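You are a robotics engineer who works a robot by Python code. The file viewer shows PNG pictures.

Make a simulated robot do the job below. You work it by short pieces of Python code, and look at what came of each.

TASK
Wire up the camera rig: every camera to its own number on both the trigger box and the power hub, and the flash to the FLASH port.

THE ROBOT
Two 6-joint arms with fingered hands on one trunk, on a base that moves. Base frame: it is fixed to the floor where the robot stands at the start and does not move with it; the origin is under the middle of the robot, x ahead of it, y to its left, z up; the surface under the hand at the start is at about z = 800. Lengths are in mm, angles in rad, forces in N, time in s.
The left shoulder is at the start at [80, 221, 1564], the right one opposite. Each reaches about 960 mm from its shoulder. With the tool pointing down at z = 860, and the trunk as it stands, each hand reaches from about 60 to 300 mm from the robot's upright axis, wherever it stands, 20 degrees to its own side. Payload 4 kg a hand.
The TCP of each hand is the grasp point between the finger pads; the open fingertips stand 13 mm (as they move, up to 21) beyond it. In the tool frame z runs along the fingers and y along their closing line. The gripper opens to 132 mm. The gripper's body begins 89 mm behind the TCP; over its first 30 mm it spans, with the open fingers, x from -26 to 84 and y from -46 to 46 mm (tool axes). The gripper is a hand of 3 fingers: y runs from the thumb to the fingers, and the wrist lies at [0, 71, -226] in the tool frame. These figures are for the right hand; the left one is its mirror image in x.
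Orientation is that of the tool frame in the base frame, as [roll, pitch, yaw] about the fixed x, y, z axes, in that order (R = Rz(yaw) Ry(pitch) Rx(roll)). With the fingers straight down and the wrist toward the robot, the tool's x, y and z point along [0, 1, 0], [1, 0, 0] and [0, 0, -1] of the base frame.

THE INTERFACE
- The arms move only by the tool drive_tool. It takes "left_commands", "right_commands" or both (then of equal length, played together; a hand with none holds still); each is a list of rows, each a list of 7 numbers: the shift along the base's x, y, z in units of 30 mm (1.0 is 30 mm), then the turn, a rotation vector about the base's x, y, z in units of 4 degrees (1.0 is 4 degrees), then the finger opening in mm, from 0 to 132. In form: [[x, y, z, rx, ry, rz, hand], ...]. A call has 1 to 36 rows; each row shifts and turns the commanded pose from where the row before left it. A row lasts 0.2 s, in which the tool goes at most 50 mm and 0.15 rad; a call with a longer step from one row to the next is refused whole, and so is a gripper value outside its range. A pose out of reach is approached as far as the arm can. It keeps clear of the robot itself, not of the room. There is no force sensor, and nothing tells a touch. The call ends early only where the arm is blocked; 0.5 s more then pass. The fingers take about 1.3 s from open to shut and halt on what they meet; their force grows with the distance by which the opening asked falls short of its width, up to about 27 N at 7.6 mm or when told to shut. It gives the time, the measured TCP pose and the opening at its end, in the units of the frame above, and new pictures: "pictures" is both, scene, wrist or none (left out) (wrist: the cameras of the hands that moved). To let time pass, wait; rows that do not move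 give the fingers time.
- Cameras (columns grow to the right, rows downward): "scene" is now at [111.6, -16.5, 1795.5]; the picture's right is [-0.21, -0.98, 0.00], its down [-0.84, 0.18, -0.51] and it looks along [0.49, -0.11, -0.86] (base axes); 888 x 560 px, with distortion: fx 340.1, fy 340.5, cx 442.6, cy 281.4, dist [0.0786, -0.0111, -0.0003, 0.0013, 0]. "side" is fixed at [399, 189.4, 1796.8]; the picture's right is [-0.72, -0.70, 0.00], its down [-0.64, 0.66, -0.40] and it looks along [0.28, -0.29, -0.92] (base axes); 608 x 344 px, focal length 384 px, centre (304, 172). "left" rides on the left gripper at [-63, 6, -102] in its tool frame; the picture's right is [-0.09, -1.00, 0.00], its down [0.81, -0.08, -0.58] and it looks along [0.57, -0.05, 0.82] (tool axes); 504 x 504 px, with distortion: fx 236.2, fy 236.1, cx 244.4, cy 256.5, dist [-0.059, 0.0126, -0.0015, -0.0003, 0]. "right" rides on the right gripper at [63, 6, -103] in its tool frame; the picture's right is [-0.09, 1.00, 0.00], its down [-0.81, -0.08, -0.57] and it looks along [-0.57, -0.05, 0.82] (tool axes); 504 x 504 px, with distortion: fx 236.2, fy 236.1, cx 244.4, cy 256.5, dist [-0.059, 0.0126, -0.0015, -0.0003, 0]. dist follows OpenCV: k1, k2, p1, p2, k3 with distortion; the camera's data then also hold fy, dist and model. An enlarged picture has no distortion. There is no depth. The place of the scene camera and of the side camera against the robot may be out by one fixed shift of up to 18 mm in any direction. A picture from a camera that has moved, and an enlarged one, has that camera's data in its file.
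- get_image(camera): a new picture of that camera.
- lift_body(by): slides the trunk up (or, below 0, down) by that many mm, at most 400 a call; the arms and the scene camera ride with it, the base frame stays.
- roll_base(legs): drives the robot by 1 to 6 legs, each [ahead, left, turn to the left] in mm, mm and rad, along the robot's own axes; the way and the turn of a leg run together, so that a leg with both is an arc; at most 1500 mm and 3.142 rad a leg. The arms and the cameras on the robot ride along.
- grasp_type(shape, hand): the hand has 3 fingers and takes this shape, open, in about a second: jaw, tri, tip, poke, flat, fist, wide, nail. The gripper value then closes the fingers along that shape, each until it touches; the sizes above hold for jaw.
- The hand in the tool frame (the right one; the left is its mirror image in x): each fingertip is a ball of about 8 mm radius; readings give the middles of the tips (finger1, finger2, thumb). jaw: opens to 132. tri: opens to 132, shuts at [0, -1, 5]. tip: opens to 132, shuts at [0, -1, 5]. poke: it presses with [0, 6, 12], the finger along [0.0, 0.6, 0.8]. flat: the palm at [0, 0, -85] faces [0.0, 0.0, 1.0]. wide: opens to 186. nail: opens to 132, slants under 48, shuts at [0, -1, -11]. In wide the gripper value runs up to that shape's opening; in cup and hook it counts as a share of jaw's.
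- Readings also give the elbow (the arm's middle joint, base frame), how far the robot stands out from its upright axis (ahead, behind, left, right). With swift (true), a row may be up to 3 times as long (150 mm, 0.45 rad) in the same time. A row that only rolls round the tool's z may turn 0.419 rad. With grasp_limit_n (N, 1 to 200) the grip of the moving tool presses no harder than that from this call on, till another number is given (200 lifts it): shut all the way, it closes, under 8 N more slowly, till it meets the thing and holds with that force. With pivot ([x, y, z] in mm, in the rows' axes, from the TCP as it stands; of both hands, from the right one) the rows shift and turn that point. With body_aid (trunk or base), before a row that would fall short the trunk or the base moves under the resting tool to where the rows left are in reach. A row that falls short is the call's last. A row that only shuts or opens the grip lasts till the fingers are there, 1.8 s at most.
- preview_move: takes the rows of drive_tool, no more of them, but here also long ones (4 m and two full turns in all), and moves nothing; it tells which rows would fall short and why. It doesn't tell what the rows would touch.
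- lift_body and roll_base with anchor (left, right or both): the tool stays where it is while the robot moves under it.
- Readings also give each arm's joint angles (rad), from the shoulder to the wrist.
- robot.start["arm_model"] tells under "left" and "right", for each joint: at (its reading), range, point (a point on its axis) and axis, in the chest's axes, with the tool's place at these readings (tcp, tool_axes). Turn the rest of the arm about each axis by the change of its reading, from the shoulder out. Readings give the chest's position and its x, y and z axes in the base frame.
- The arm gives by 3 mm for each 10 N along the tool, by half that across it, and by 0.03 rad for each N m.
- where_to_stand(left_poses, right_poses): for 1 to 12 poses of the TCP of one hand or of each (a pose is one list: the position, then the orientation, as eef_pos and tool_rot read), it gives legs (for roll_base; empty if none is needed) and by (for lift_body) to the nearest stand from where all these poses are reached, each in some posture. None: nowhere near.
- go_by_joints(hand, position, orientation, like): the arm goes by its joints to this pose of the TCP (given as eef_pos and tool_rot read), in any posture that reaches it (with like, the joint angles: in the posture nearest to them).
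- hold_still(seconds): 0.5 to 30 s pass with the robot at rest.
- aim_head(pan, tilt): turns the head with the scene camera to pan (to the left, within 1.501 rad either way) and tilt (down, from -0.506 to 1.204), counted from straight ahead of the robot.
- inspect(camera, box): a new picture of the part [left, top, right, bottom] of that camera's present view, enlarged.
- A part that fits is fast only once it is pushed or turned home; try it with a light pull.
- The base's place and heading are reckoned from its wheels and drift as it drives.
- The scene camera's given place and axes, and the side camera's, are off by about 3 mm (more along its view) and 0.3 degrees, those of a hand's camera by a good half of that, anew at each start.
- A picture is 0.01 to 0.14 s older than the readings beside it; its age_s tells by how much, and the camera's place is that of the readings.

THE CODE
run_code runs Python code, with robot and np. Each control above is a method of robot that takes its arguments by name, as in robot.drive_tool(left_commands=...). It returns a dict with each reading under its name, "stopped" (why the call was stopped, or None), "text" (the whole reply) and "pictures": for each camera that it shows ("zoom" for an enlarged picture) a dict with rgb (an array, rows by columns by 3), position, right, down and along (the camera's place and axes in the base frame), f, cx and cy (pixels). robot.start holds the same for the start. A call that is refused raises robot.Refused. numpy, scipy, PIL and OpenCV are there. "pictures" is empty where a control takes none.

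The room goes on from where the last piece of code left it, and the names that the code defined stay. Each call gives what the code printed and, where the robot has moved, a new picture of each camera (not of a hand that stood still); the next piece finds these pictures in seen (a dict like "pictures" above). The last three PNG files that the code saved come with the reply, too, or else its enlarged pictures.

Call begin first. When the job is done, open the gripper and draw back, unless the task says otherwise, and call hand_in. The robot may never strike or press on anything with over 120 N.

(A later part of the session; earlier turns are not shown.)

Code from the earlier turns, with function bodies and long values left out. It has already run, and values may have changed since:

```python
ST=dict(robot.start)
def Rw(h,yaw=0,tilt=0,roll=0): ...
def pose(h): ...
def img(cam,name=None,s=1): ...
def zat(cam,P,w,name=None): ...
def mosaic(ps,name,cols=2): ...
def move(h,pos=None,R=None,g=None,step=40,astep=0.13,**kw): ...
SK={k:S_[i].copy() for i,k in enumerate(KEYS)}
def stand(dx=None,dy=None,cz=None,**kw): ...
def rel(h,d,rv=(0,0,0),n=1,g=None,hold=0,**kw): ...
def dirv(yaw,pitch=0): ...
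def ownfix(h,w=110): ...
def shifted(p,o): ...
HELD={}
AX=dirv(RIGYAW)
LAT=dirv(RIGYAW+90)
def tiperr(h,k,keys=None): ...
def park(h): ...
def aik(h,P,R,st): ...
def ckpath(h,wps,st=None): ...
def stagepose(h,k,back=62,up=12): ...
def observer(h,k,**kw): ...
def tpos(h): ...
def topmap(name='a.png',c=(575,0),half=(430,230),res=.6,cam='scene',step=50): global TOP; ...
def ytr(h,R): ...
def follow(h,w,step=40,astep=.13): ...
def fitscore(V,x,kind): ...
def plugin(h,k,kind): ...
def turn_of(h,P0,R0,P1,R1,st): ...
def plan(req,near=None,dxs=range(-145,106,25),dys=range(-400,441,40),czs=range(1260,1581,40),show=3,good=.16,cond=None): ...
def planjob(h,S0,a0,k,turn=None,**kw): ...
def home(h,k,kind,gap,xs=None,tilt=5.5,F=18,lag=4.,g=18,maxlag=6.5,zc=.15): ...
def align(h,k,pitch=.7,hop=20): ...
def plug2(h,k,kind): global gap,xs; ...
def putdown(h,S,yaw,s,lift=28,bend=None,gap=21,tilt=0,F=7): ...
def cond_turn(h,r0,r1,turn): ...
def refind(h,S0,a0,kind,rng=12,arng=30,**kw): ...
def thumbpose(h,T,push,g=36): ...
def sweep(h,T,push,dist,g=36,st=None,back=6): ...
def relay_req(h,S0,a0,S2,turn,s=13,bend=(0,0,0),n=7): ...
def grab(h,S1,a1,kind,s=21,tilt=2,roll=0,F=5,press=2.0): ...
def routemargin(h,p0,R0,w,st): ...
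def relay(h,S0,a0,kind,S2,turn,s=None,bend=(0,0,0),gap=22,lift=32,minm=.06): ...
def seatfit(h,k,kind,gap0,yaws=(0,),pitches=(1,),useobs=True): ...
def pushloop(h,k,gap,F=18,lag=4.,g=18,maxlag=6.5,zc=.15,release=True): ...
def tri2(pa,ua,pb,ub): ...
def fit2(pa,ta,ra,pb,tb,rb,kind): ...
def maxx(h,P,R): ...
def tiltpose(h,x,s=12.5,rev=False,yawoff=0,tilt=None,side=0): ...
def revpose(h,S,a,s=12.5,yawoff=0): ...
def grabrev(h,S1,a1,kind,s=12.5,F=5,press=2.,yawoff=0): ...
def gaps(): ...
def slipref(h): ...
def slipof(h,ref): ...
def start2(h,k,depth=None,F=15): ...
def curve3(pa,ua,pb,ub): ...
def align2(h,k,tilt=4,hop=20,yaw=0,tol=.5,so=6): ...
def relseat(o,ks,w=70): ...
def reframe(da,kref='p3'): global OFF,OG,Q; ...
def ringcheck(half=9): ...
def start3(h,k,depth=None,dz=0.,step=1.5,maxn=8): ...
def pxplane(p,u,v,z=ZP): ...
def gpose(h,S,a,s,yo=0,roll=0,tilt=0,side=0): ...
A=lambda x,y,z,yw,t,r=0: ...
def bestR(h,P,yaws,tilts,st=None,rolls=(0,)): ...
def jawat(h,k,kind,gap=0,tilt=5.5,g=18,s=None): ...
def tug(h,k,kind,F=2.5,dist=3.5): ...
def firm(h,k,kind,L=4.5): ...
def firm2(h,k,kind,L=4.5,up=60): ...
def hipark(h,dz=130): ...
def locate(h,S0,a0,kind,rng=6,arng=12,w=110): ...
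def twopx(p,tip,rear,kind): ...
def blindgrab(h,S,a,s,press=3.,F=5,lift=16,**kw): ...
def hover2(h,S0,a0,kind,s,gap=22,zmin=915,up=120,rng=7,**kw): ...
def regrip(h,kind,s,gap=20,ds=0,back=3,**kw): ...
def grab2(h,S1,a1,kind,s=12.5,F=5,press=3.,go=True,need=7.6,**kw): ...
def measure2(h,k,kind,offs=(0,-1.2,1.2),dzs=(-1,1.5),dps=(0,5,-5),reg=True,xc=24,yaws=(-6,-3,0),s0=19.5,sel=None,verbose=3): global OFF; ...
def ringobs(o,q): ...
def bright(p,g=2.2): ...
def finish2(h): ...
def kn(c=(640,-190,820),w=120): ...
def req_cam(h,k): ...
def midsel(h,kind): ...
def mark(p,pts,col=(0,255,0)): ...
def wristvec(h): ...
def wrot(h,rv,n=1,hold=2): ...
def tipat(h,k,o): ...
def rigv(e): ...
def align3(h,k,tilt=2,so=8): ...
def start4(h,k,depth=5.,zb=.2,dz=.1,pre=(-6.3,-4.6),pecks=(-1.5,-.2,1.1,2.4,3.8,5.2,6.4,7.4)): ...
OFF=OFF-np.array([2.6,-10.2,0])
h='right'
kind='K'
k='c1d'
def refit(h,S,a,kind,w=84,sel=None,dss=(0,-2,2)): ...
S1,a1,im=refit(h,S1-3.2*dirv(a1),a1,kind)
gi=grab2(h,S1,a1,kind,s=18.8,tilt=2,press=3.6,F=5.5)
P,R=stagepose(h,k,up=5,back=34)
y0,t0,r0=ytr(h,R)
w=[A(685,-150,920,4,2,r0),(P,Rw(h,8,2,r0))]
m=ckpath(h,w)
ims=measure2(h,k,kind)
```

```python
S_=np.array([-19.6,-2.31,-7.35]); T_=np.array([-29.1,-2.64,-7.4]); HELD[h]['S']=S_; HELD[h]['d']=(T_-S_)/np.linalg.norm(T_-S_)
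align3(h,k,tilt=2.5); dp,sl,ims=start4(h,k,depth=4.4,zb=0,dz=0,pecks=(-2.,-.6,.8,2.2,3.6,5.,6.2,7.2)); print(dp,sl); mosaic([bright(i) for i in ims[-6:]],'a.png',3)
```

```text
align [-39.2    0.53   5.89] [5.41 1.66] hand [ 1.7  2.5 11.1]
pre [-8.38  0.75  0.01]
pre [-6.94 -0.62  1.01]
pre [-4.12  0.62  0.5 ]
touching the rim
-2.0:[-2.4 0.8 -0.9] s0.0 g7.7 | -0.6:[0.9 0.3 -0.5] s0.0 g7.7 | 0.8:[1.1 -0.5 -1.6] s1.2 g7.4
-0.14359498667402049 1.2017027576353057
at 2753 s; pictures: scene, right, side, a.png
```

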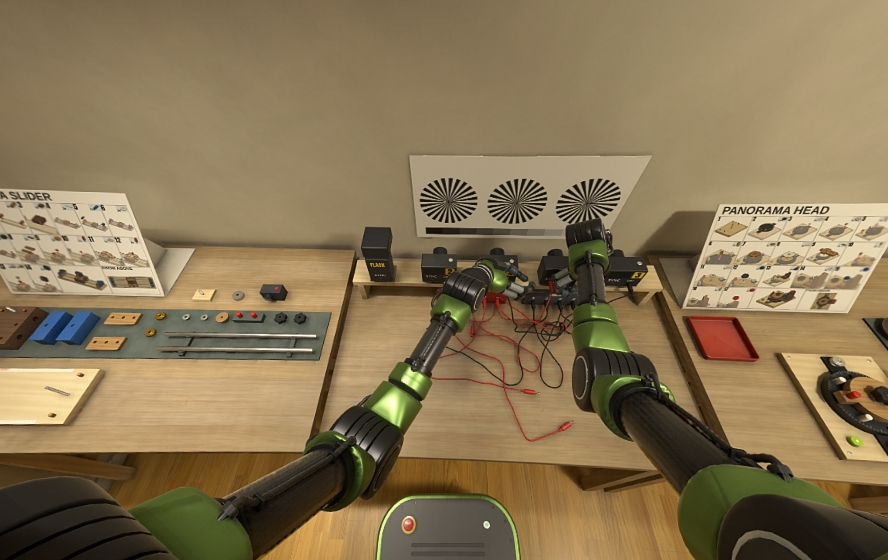

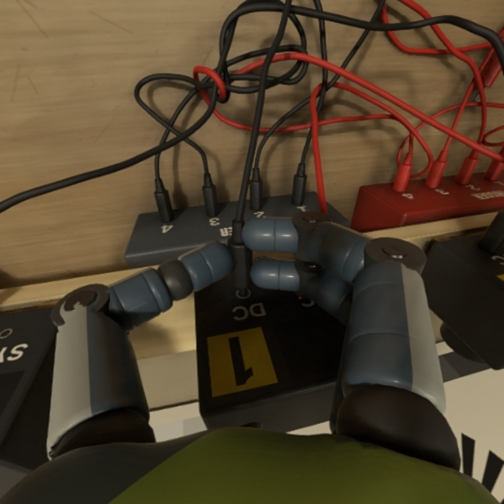

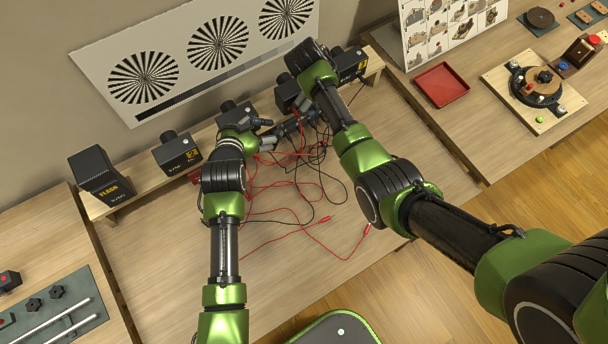

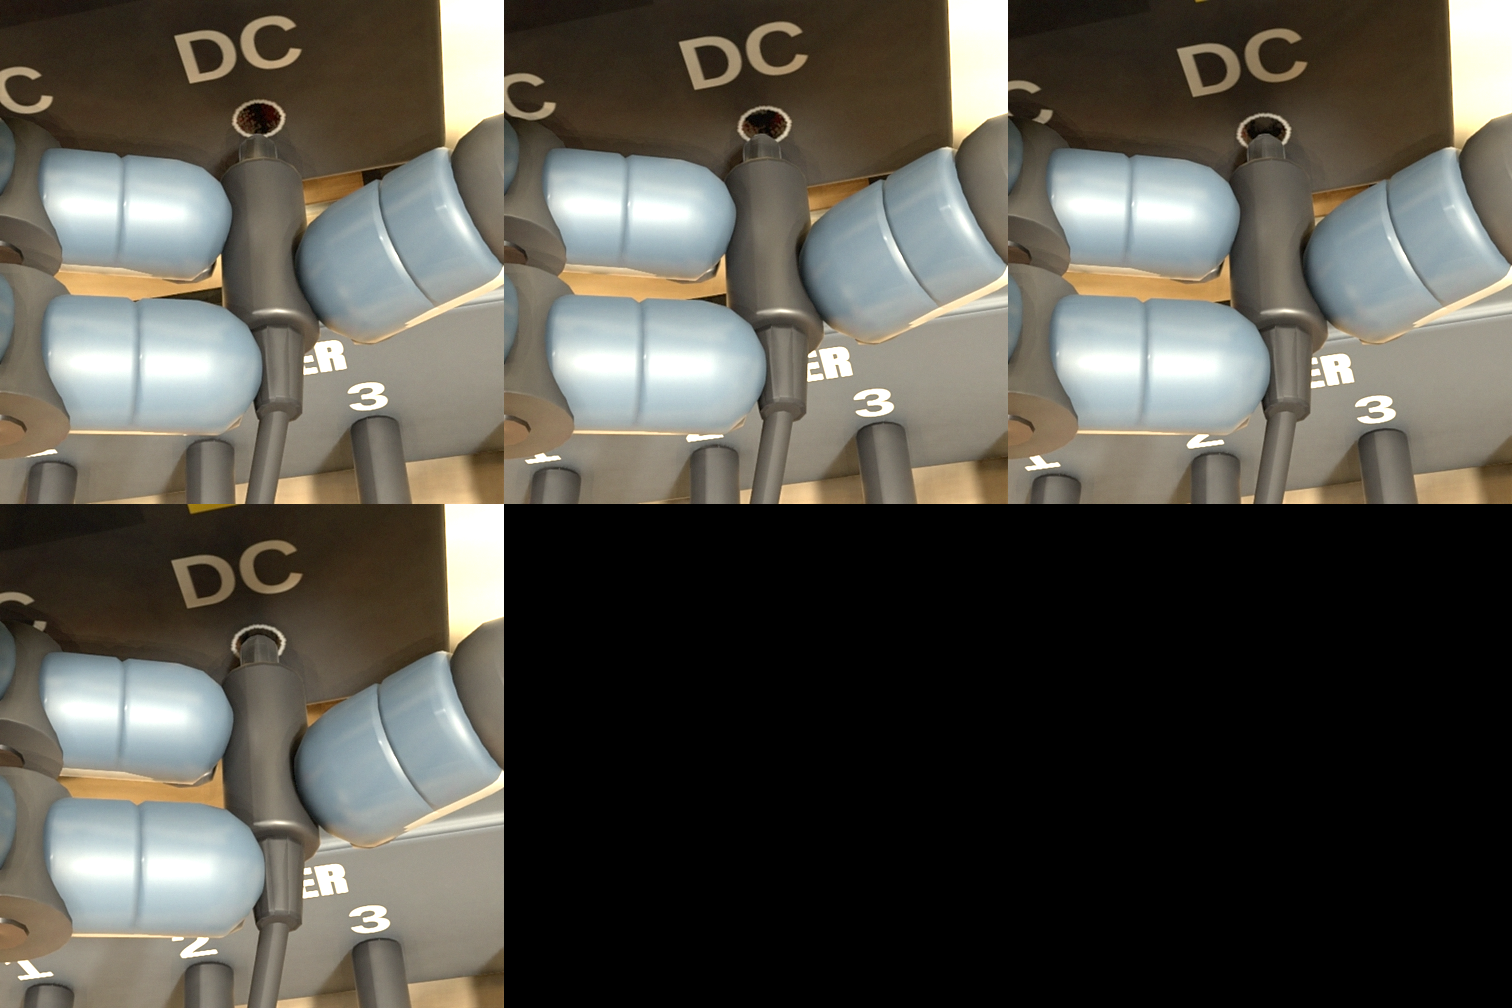

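```python
def nudge(h,k,ref,x0,e0,d,sl0=0):
    rel(h,rigv(np.array(d,float)),hold=2); sl,q,p=slipof(h,ref); t=tpos(h)-x0; e=e0+np.array([t@AX,t@LAT,t[2]])
    print('e',e,'slip %.1f'%(sl+sl0),'depth %.1f'%(e[0]-sl-sl0),'gap',ST[h+'_finger_gap']); return e,sl+sl0,p
ref=slipref(h); x0=tpos(h); e0=np.array([1.1,-.5,-1.6]); ims=[ref[0]]
e,sl,p=nudge(h,k,ref,x0,e0,[0,.2,1.3],1.2); ims.append(p)
if e[2]>-.9 and sl<1.7: e,sl,p=nudge(h,k,ref,x0,e0,[1.3,0,0],1.2); ims.append(p)
mosaic([bright(i) for i in ims],'a.png',3)
```

```text
e [ 1.87 -0.45  1.28] slip 1.7 depth 0.2 gap 7.1
e [ 2.05  1.38 -0.24] slip 2.1 depth -0.1 gap 6.1
at 2755 s; pictures: scene, side, a.png
```

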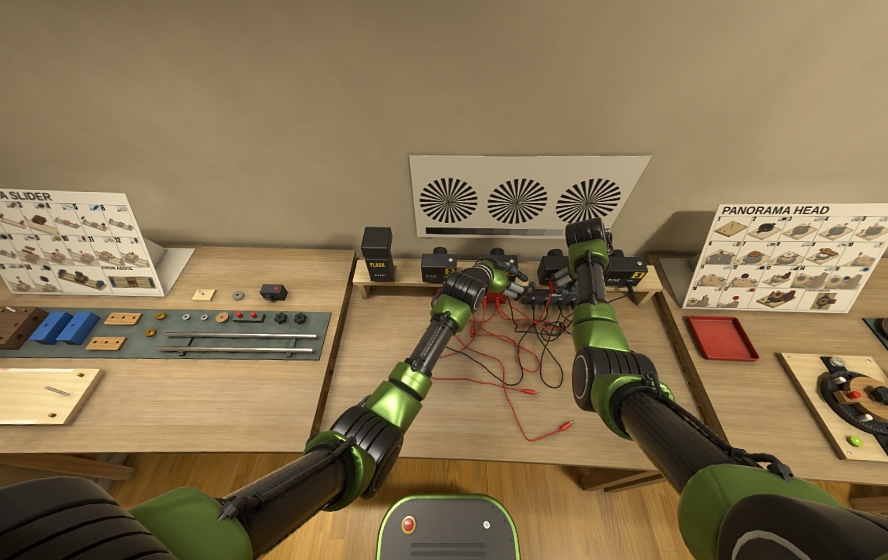

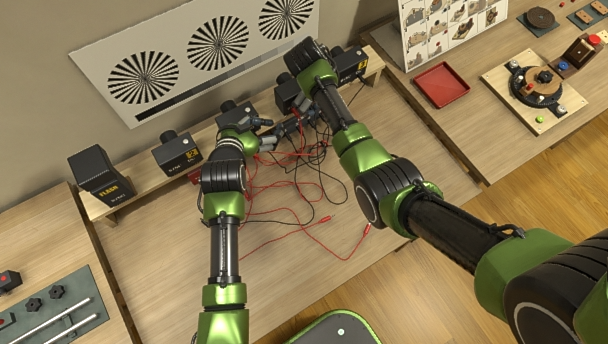

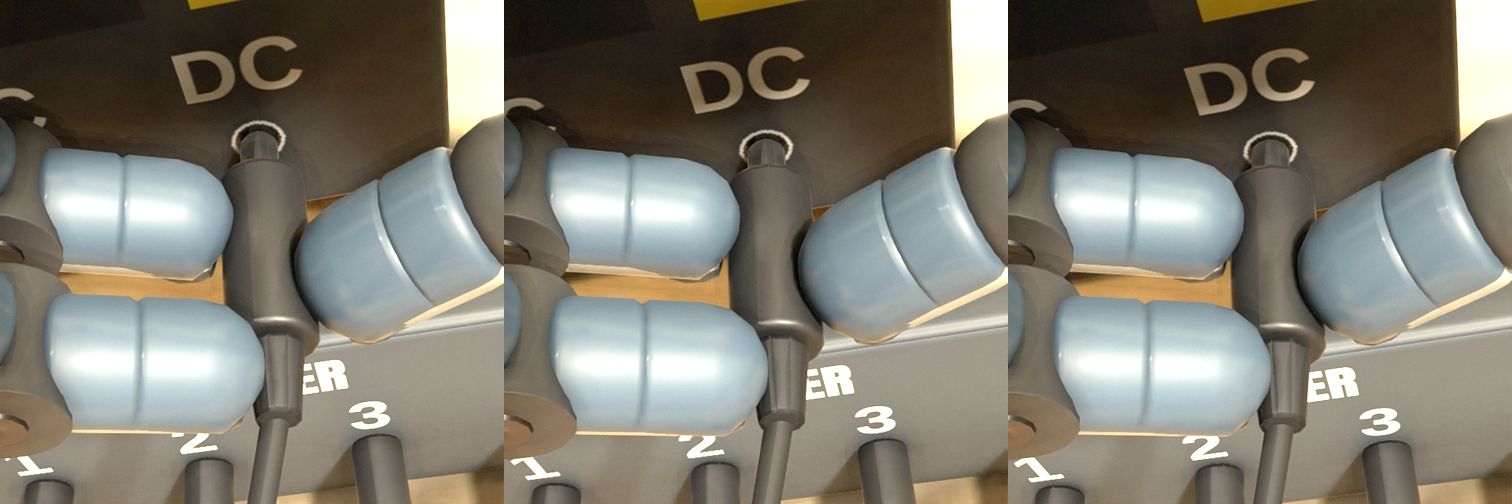

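```python
a_=zat('left',SK[k]-OFF-20*AX,60); b_=zat(h,SK[k]-OFF-4*AX,60); c_=zat('side',SK[k]-OFF-20*AX,50); d_=zat('scene',SK[k]-OFF-20*AX,40)
mosaic([bright(a_),bright(b_),bright(c_),bright(d_)],'a.png',2); print(ST[h+'_finger_gap'])
```

```text
6.1
at 2755 s; pictures: a.png
```

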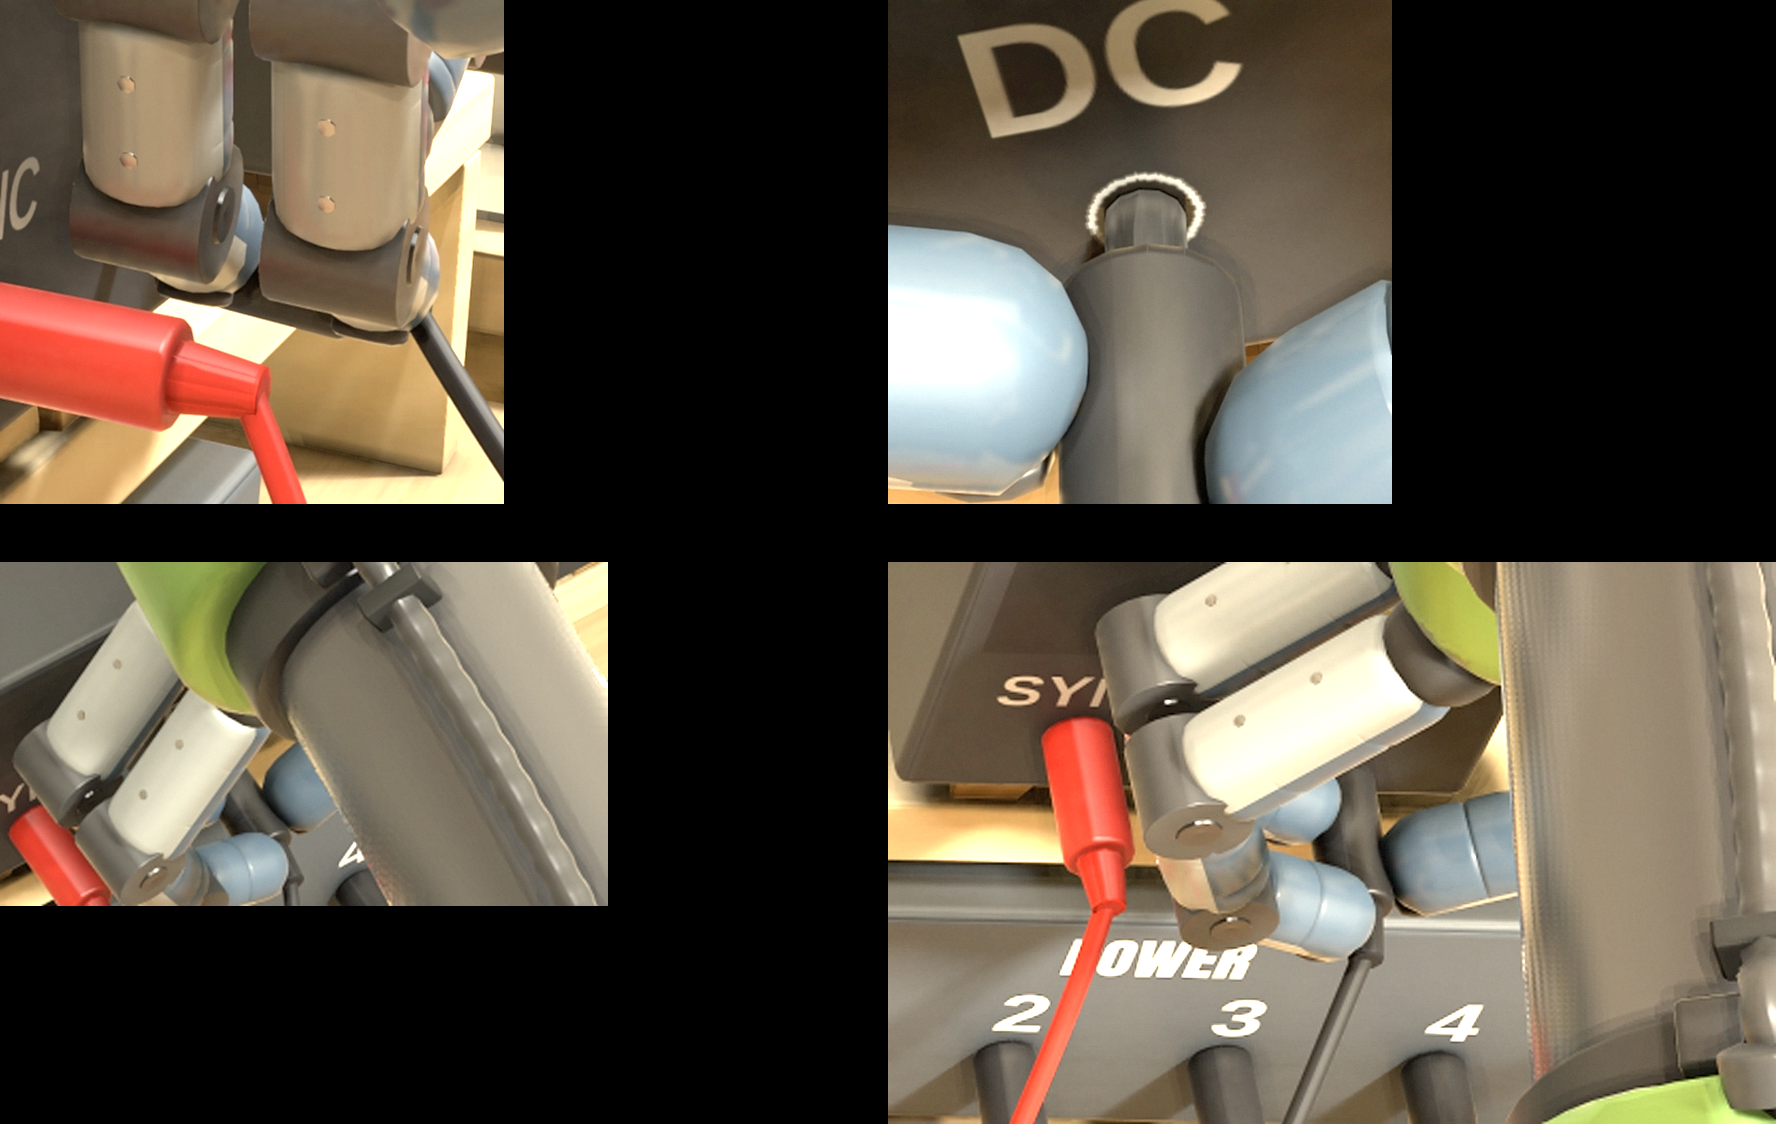

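```python
p0,R0=pose(h)
w=[(p0+[-9,-.8,0],R0),(p0+[-50,-5,0],R0),A(650,-195,895,0,2,6),A(605,-245,835,0,2,3),A(595,-255,802.5,0,2,1.5)]; m=ckpath(h,w); print(m); assert m[0]>0.03
follow(h,w,step=34,astep=.1); print(ST[h+'_finger_gap'],pose(h)[0]); mosaic([ownfix(h),img(h)],'a.png')
```

```text
(0.31, array([ 0.33,  0.18,  0.  ,  1.26, -0.66, -1.24, -1.73]))
0.0 [ 595.29 -256.3   805.1 ]
at 2758 s; pictures: scene, right, side, a.png
```

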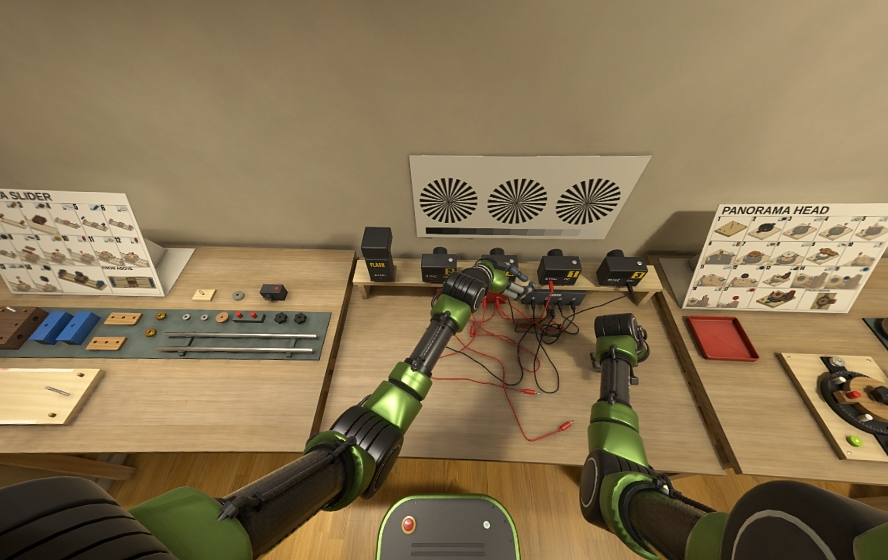

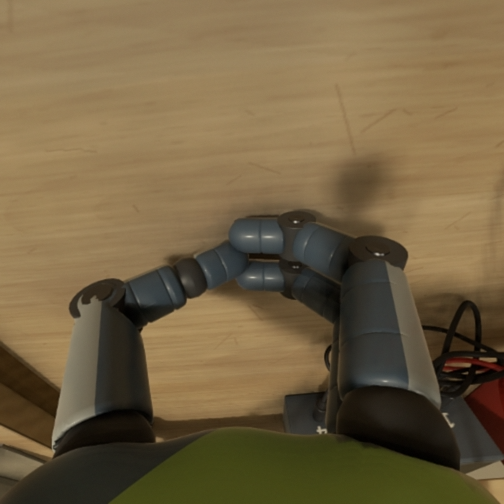

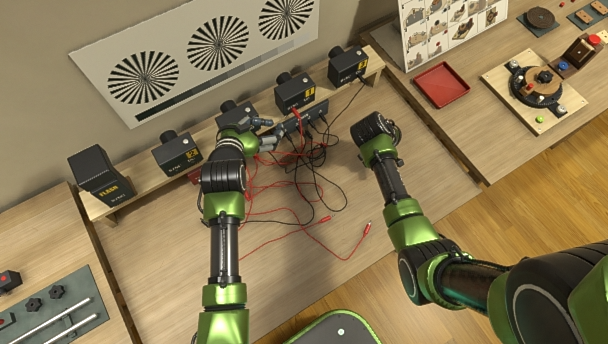

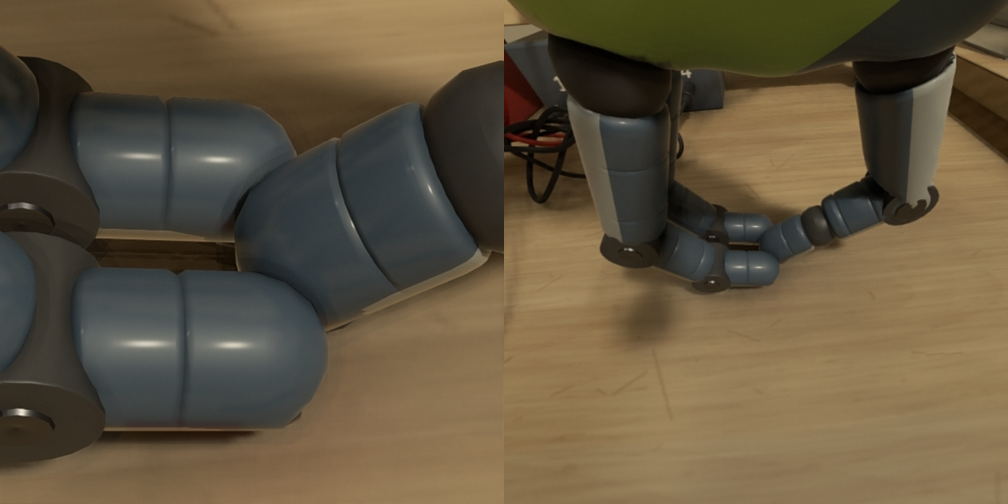

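```python
rel(h,[-10,-10,90],n=4,g=20); park(h); o='left'; move(o,pose(o)[0]+[-70,70,55],Rw(o,-50,42)); park(o); topmap('a.png')
mosaic([zat('scene',np.array([720,-140,830.]),90),kn((720,-140,830),100)],'b.png',2)
```

```text
at 2766 s; pictures: scene, right, left, side, a.png, b.png
```

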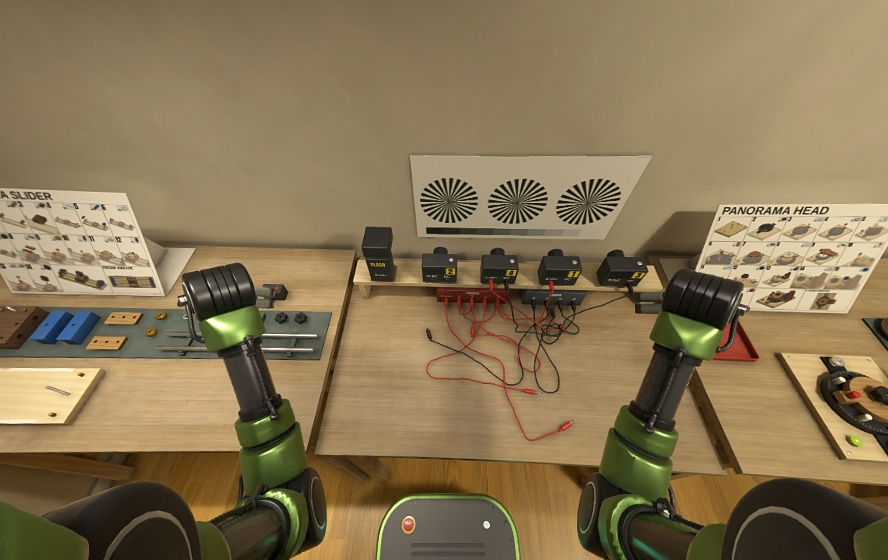

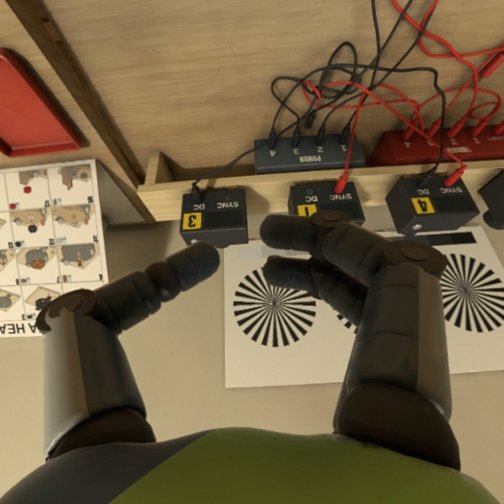

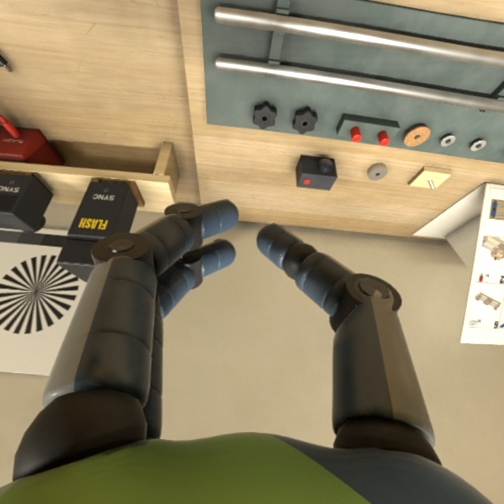

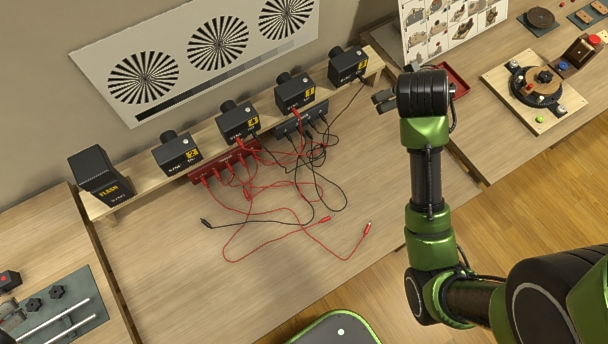

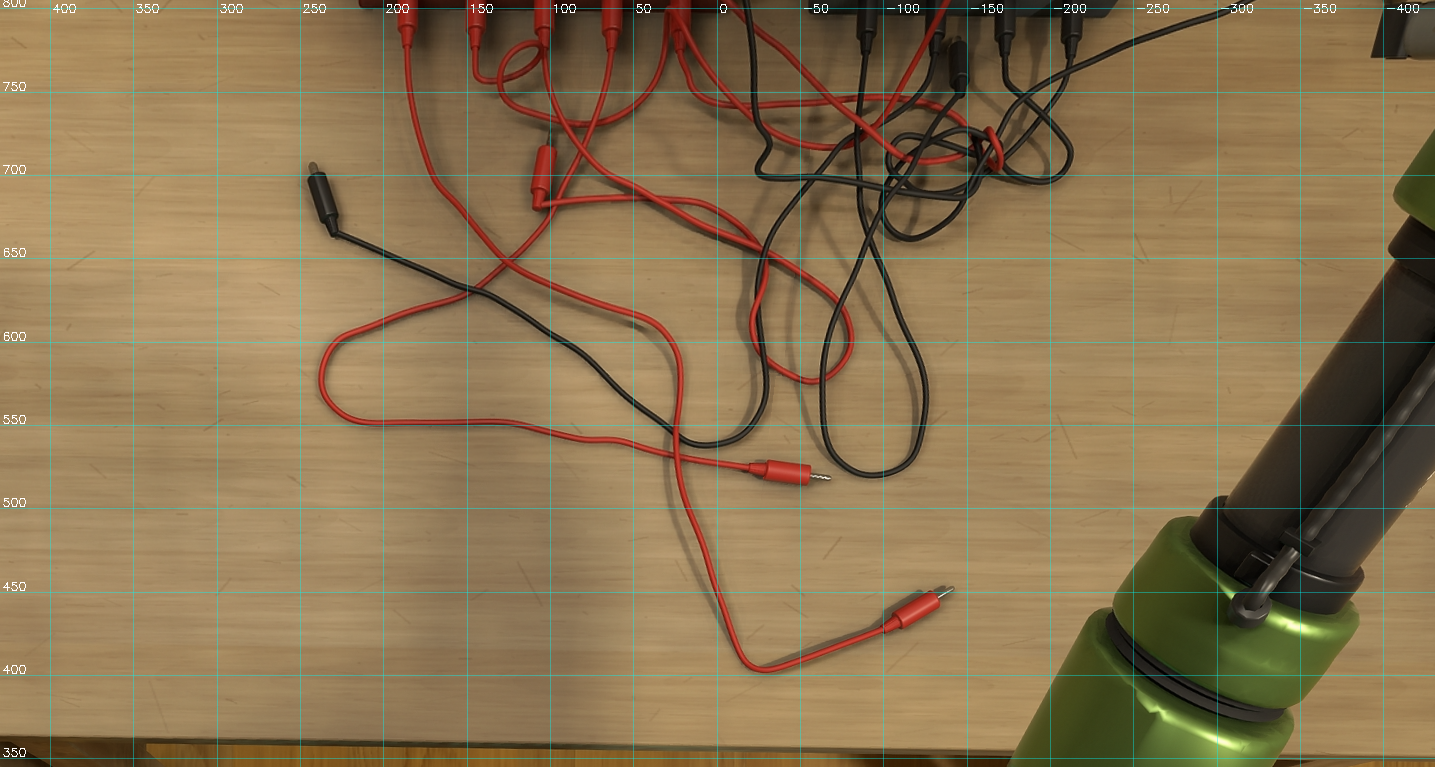

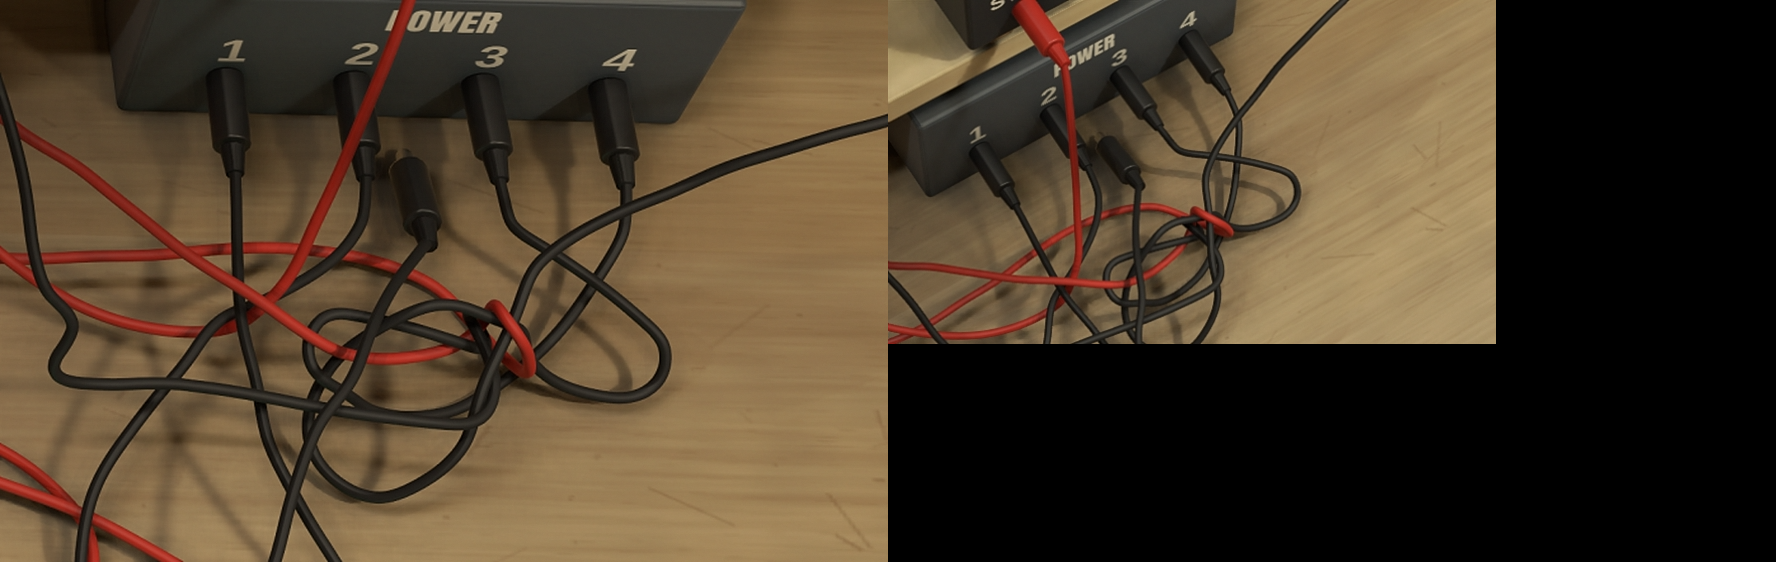

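```python
move('right',np.array([600,-230,960.]),Rw('right',50,20),g=60); rel('right',[0,0,0],hold=2)
pa=shifted(zat('right',np.array([660,-100,835.]),260),OFF); pb=shifted(zat('scene',np.array([660,-100,835.]),110),OFF); mosaic([pa,pb],'a.png',2)
for yw in (-55,-70,-85):
    B_=np.array([590,-165,880.]); A_=B_+100*dirv(yw); A_[2]=826
    print(yw); plan([('left',np.array([640,-80,850.]),Rw('left',-25,15)),('left',np.array([600,-80,960.]),Rw('left',-25,15)),('left',B_,Rw('left',yw,20)),('right',A_,Rw('right',yw,-26)),('right',A_+[0,0,50],Rw('right',yw,-26))],czs=range(1380,1621,30))
```

```text
-55
plan [(-0.15, [80, 40, 1380]), (-0.17, [105, 0, 1410]), (-0.2, [80, 120, 1380])]
-70
plan [(-0.15, [105, 120, 1410]), (-0.17, [105, 80, 1470]), (-0.18, [80, 120, 1380])]
-85
plan [(0.01, [105, -240, 1530]), (0.0, [80, -280, 1500]), (-0.0, [105, -280, 1530])]
at 2769 s; pictures: scene, right, side, a.png
```

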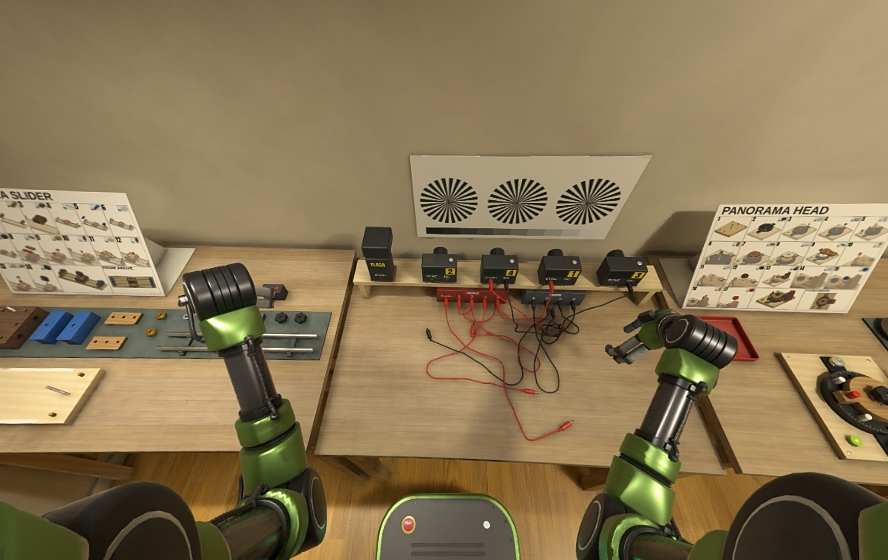

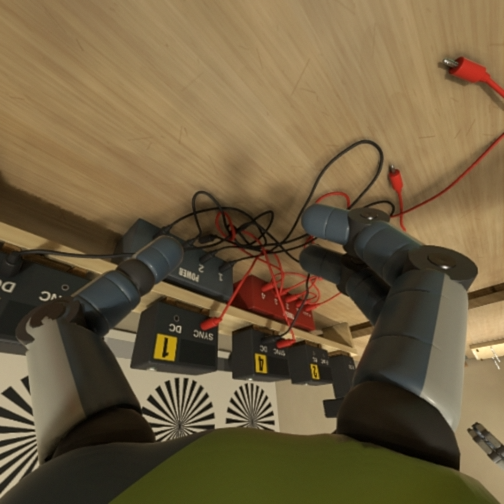

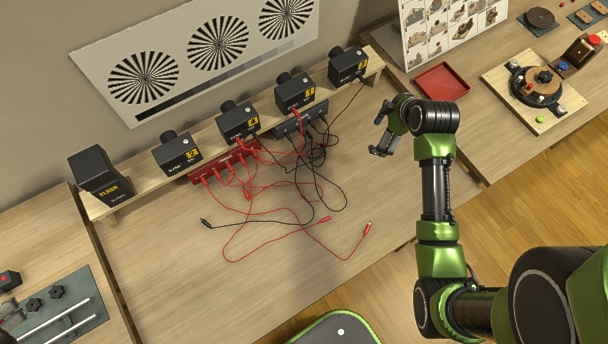

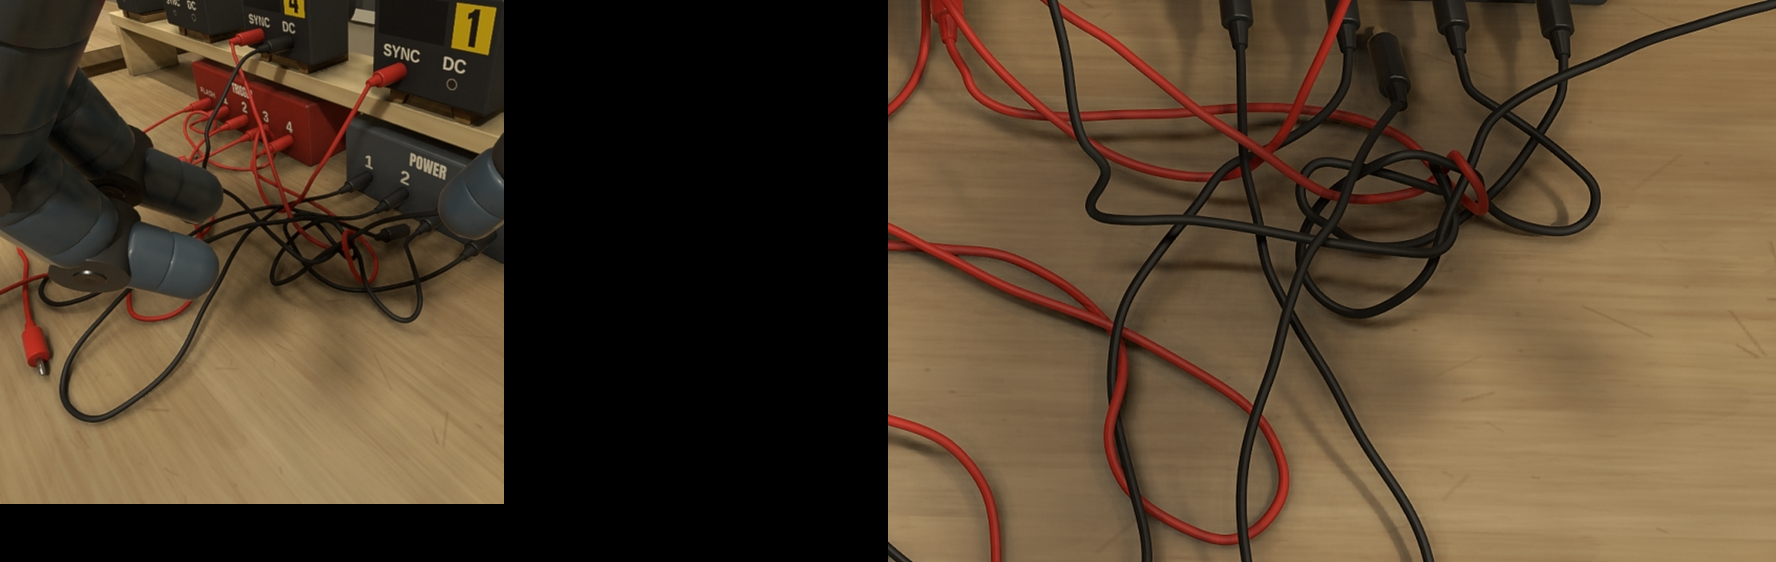

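```python
res=[]
for yw in (-30,-50,-70,-90):
  for bx,by in ((560,-150),(520,-170)):
    B_=np.array([bx,by,875.]); A_=B_+100*dirv(yw); A_[2]=826
    for st in [(x,y,z) for x in (30,100) for y in range(-440,121,80) for z in (1440,1500,1560)]:
        mb=max((aik('left',B_,Rw('left',yw,t,r),st)[0],t,r) for t in (10,25) for r in (-20,0,20))
        if mb[0]<.05: continue
        ma=max((aik('right',A_,Rw('right',yw,-24,r),st)[0]-abs(r)/300,r) for r in (0,12,24))
        res.append((round(float(min(mb[0],ma[0])),2),yw,(bx,by),st,mb[1:],ma[1]))
res.sort(key=lambda r:-r[0])
for yw in (-30,-50,-70,-90): print([r for r in res if r[1]==yw][:4])
```

```text
[(0.17, -30, (520, -170), (100, -40, 1500), (10, -20), 24), (0.16, -30, (520, -170), (100, -120, 1500), (10, -20), 24), (0.14, -30, (520, -170), (100, -200, 1500), (10, 0), 24), (0.14, -30, (520, -170), (100, 40, 1500), (10, -20), 24)]
[(0.19, -50, (560, -150), (100, -200, 1500), (10, -20), 24), (0.18, -50, (560, -150), (100, 40, 1500), (10, -20), 24), (0.17, -50, (520, -170), (100, -120, 1560), (10, -20), 24), (0.16, -50, (560, -150), (100, -360, 1440), (10, -20), 24)]
[(0.27, -70, (520, -170), (100, -120, 1560), (10, -20), 24), (0.25, -70, (520, -170), (100, -40, 1560), (25, -20), 24), (0.24, -70, (520, -170), (30, -280, 1500), (10, -20), 24), (0.23, -70, (560, -150), (100, -280, 1500), (10, -20), 24)]
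[(0.3, -90, (520, -170), (30, -40, 1560), (10, 0), 24), (0.29, -90, (520, -170), (30, -200, 1560), (10, -20), 24), (0.28, -90, (520, -170), (30, -120, 1560), (25, -20), 24), (0.27, -90, (560, -150), (100, -200, 1560), (10, -20), 12)]
at 2769 s; pictures: none, as the robot has not moved
```

```python
for y in (-80,-40,0,40,80,120):
    print(y,[[round(float(aik(hh,a,b_,(100,y,cz))[0]),2) for hh,a,b_ in req_cam('right','c1d')] for cz in (1440,1490)])
for y in (-40,0,40,80):
  for cz in (1520,1560):
    B_=np.array([530,-160,875.]); A_=B_+100*dirv(-75); A_[2]=826; st=(100,y,cz)
    print(y,cz,[round(float(aik(hh,a,b_,st)[0]),2) for hh,a,b_ in [('left',np.array([640,-80,850.]),Rw('left',-22,15)),('left',np.array([590,-80,950.]),Rw('left',-25,15)),('left',B_,Rw('left',-75,20,-10)),('left',B_,Rw('left',-75,20,10)),('right',A_,Rw('right',-75,-24,12)),('right',A_,Rw('right',-75,-24,24)),('right',A_+[0,0,40],Rw('right',-75,-24,24))]])
ub=[(1400-888,105),(1370-888,145),(1350-888,190),(1335-888,225),(1305-888,270),(1285-888,315),(1268-888,370),(1250-888,420),(1243-888,480),(1245-888,550)]
pa2=shifted(zat('right',np.array([660,-100,850.]),150),OFF); mosaic([pa2],'a.png',1)
```

```text
-80 [[0.22, 0.22, 0.24, 0.07, 0.3], [0.05, 0.1, 0.35, 0.17, 0.17]]
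-40 [[0.25, 0.23, 0.26, 0.09, 0.39], [0.15, 0.18, 0.37, 0.19, 0.27]]
0 [[0.27, 0.24, 0.29, 0.12, 0.44], [0.2, 0.24, 0.4, 0.22, 0.36]]
40 [[0.3, 0.27, 0.33, 0.15, 0.44], [0.24, 0.27, 0.44, 0.25, 0.31]]
80 [[0.33, 0.3, 0.37, 0.19, 0.4], [0.26, 0.29, 0.48, 0.29, 0.27]]
120 [[0.37, 0.34, 0.42, 0.23, 0.37], [0.28, 0.3, 0.5, 0.34, 0.23]]
-40 1520 [0.34, 0.31, 0.31, 0.14, 0.06, 0.2, 0.08]
-40 1560 [0.21, 0.31, 0.31, 0.14, 0.2, 0.33, 0.2]
0 1520 [0.25, 0.25, 0.24, 0.08, 0.06, 0.2, 0.07]
0 1560 [0.08, 0.25, 0.24, 0.08, 0.21, 0.33, 0.2]
40 1520 [0.12, 0.19, 0.18, 0.03, 0.08, 0.2, 0.07]
40 1560 [-0.24, 0.19, 0.18, 0.03, 0.23, 0.34, 0.2]
80 1520 [-0.22, 0.14, 0.13, -0.01, 0.1, 0.21, 0.08]
80 1560 [-0.35, 0.14, 0.13, -0.01, 0.17, 0.29, 0.21]
at 2769 s; pictures: a.png
```

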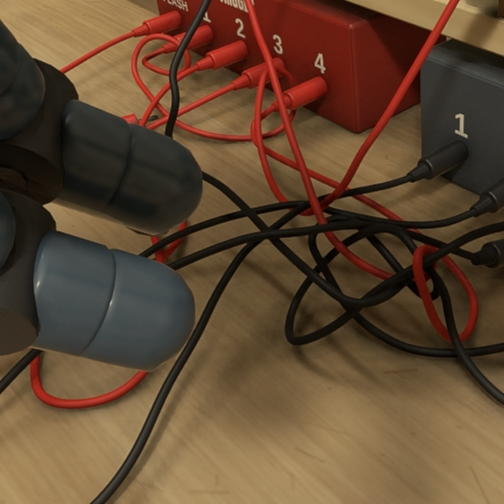

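```python
C=curve3(pa2,[(470,247),(430,236),(380,227),(330,228),(290,232),(245,242),(205,256),(175,267)],pb,ub)
ub2=[(1241-888,50),(1243-888,150),(1255-888,230),(1275-888,290),(1310-888,350),(1360-888,440),(1410-888,520)]
C2=curve3(pa2,[(380,188),(320,203),(275,222),(235,265),(200,325),(150,420)],pb,ub2)
```

```text
(470, 247) [ 737.6 -139.5  825.1] 0.66
(430, 236) [ 723.8 -129.3  833.9] 0.12
(380, 227) [ 706.7 -117.4  842.2] 0.06
(330, 228) [ 688.8 -107.3  846.7] 0.24
(290, 232) [674.7 -99.7 848.8] 0.33
(245, 242) [660.3 -88.4 845.9] 0.48
(205, 256) [646.4 -80.8 843.2] 0.13
(175, 267) [635.7 -75.9 841.7] 0.66
(380, 188) [741.3 -81.2 826.7] 1.26
(320, 203) [708.7 -76.3 833.1] 0.83
(275, 222) [684.2 -75.3 835.6] 0.71
(235, 265) [658.6 -80.4 830.6] 0.38
(200, 325) [631.4 -93.6 824.9] 0.56
(150, 420) [ 596.7 -111.3  815.6] 0.16
at 2769 s; pictures: none, as the robot has not moved
```

```python
move('right',np.array([590,-260,1040.]),Rw('right',20,25),g=20); park('right'); stand(100,-20,1540); out=ringcheck(half=14)
```

```text
base [102.69 -24.92   0.02] chest [ 103.31  -30.23 1540.8 ]
{'Fs': [-1.6, 1.5], 'c2s': [-1.2, 1.3], 'c2d': [-1.1, 1.5], 'c1d': [-1.0, 1.6], 'c3s': [-1.1, 1.5]} slope [-0.   1.5]
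at 2775 s; pictures: scene, right, left, side, 4392_zoom.png, 4394_zoom.png, 4396_zoom.png
```

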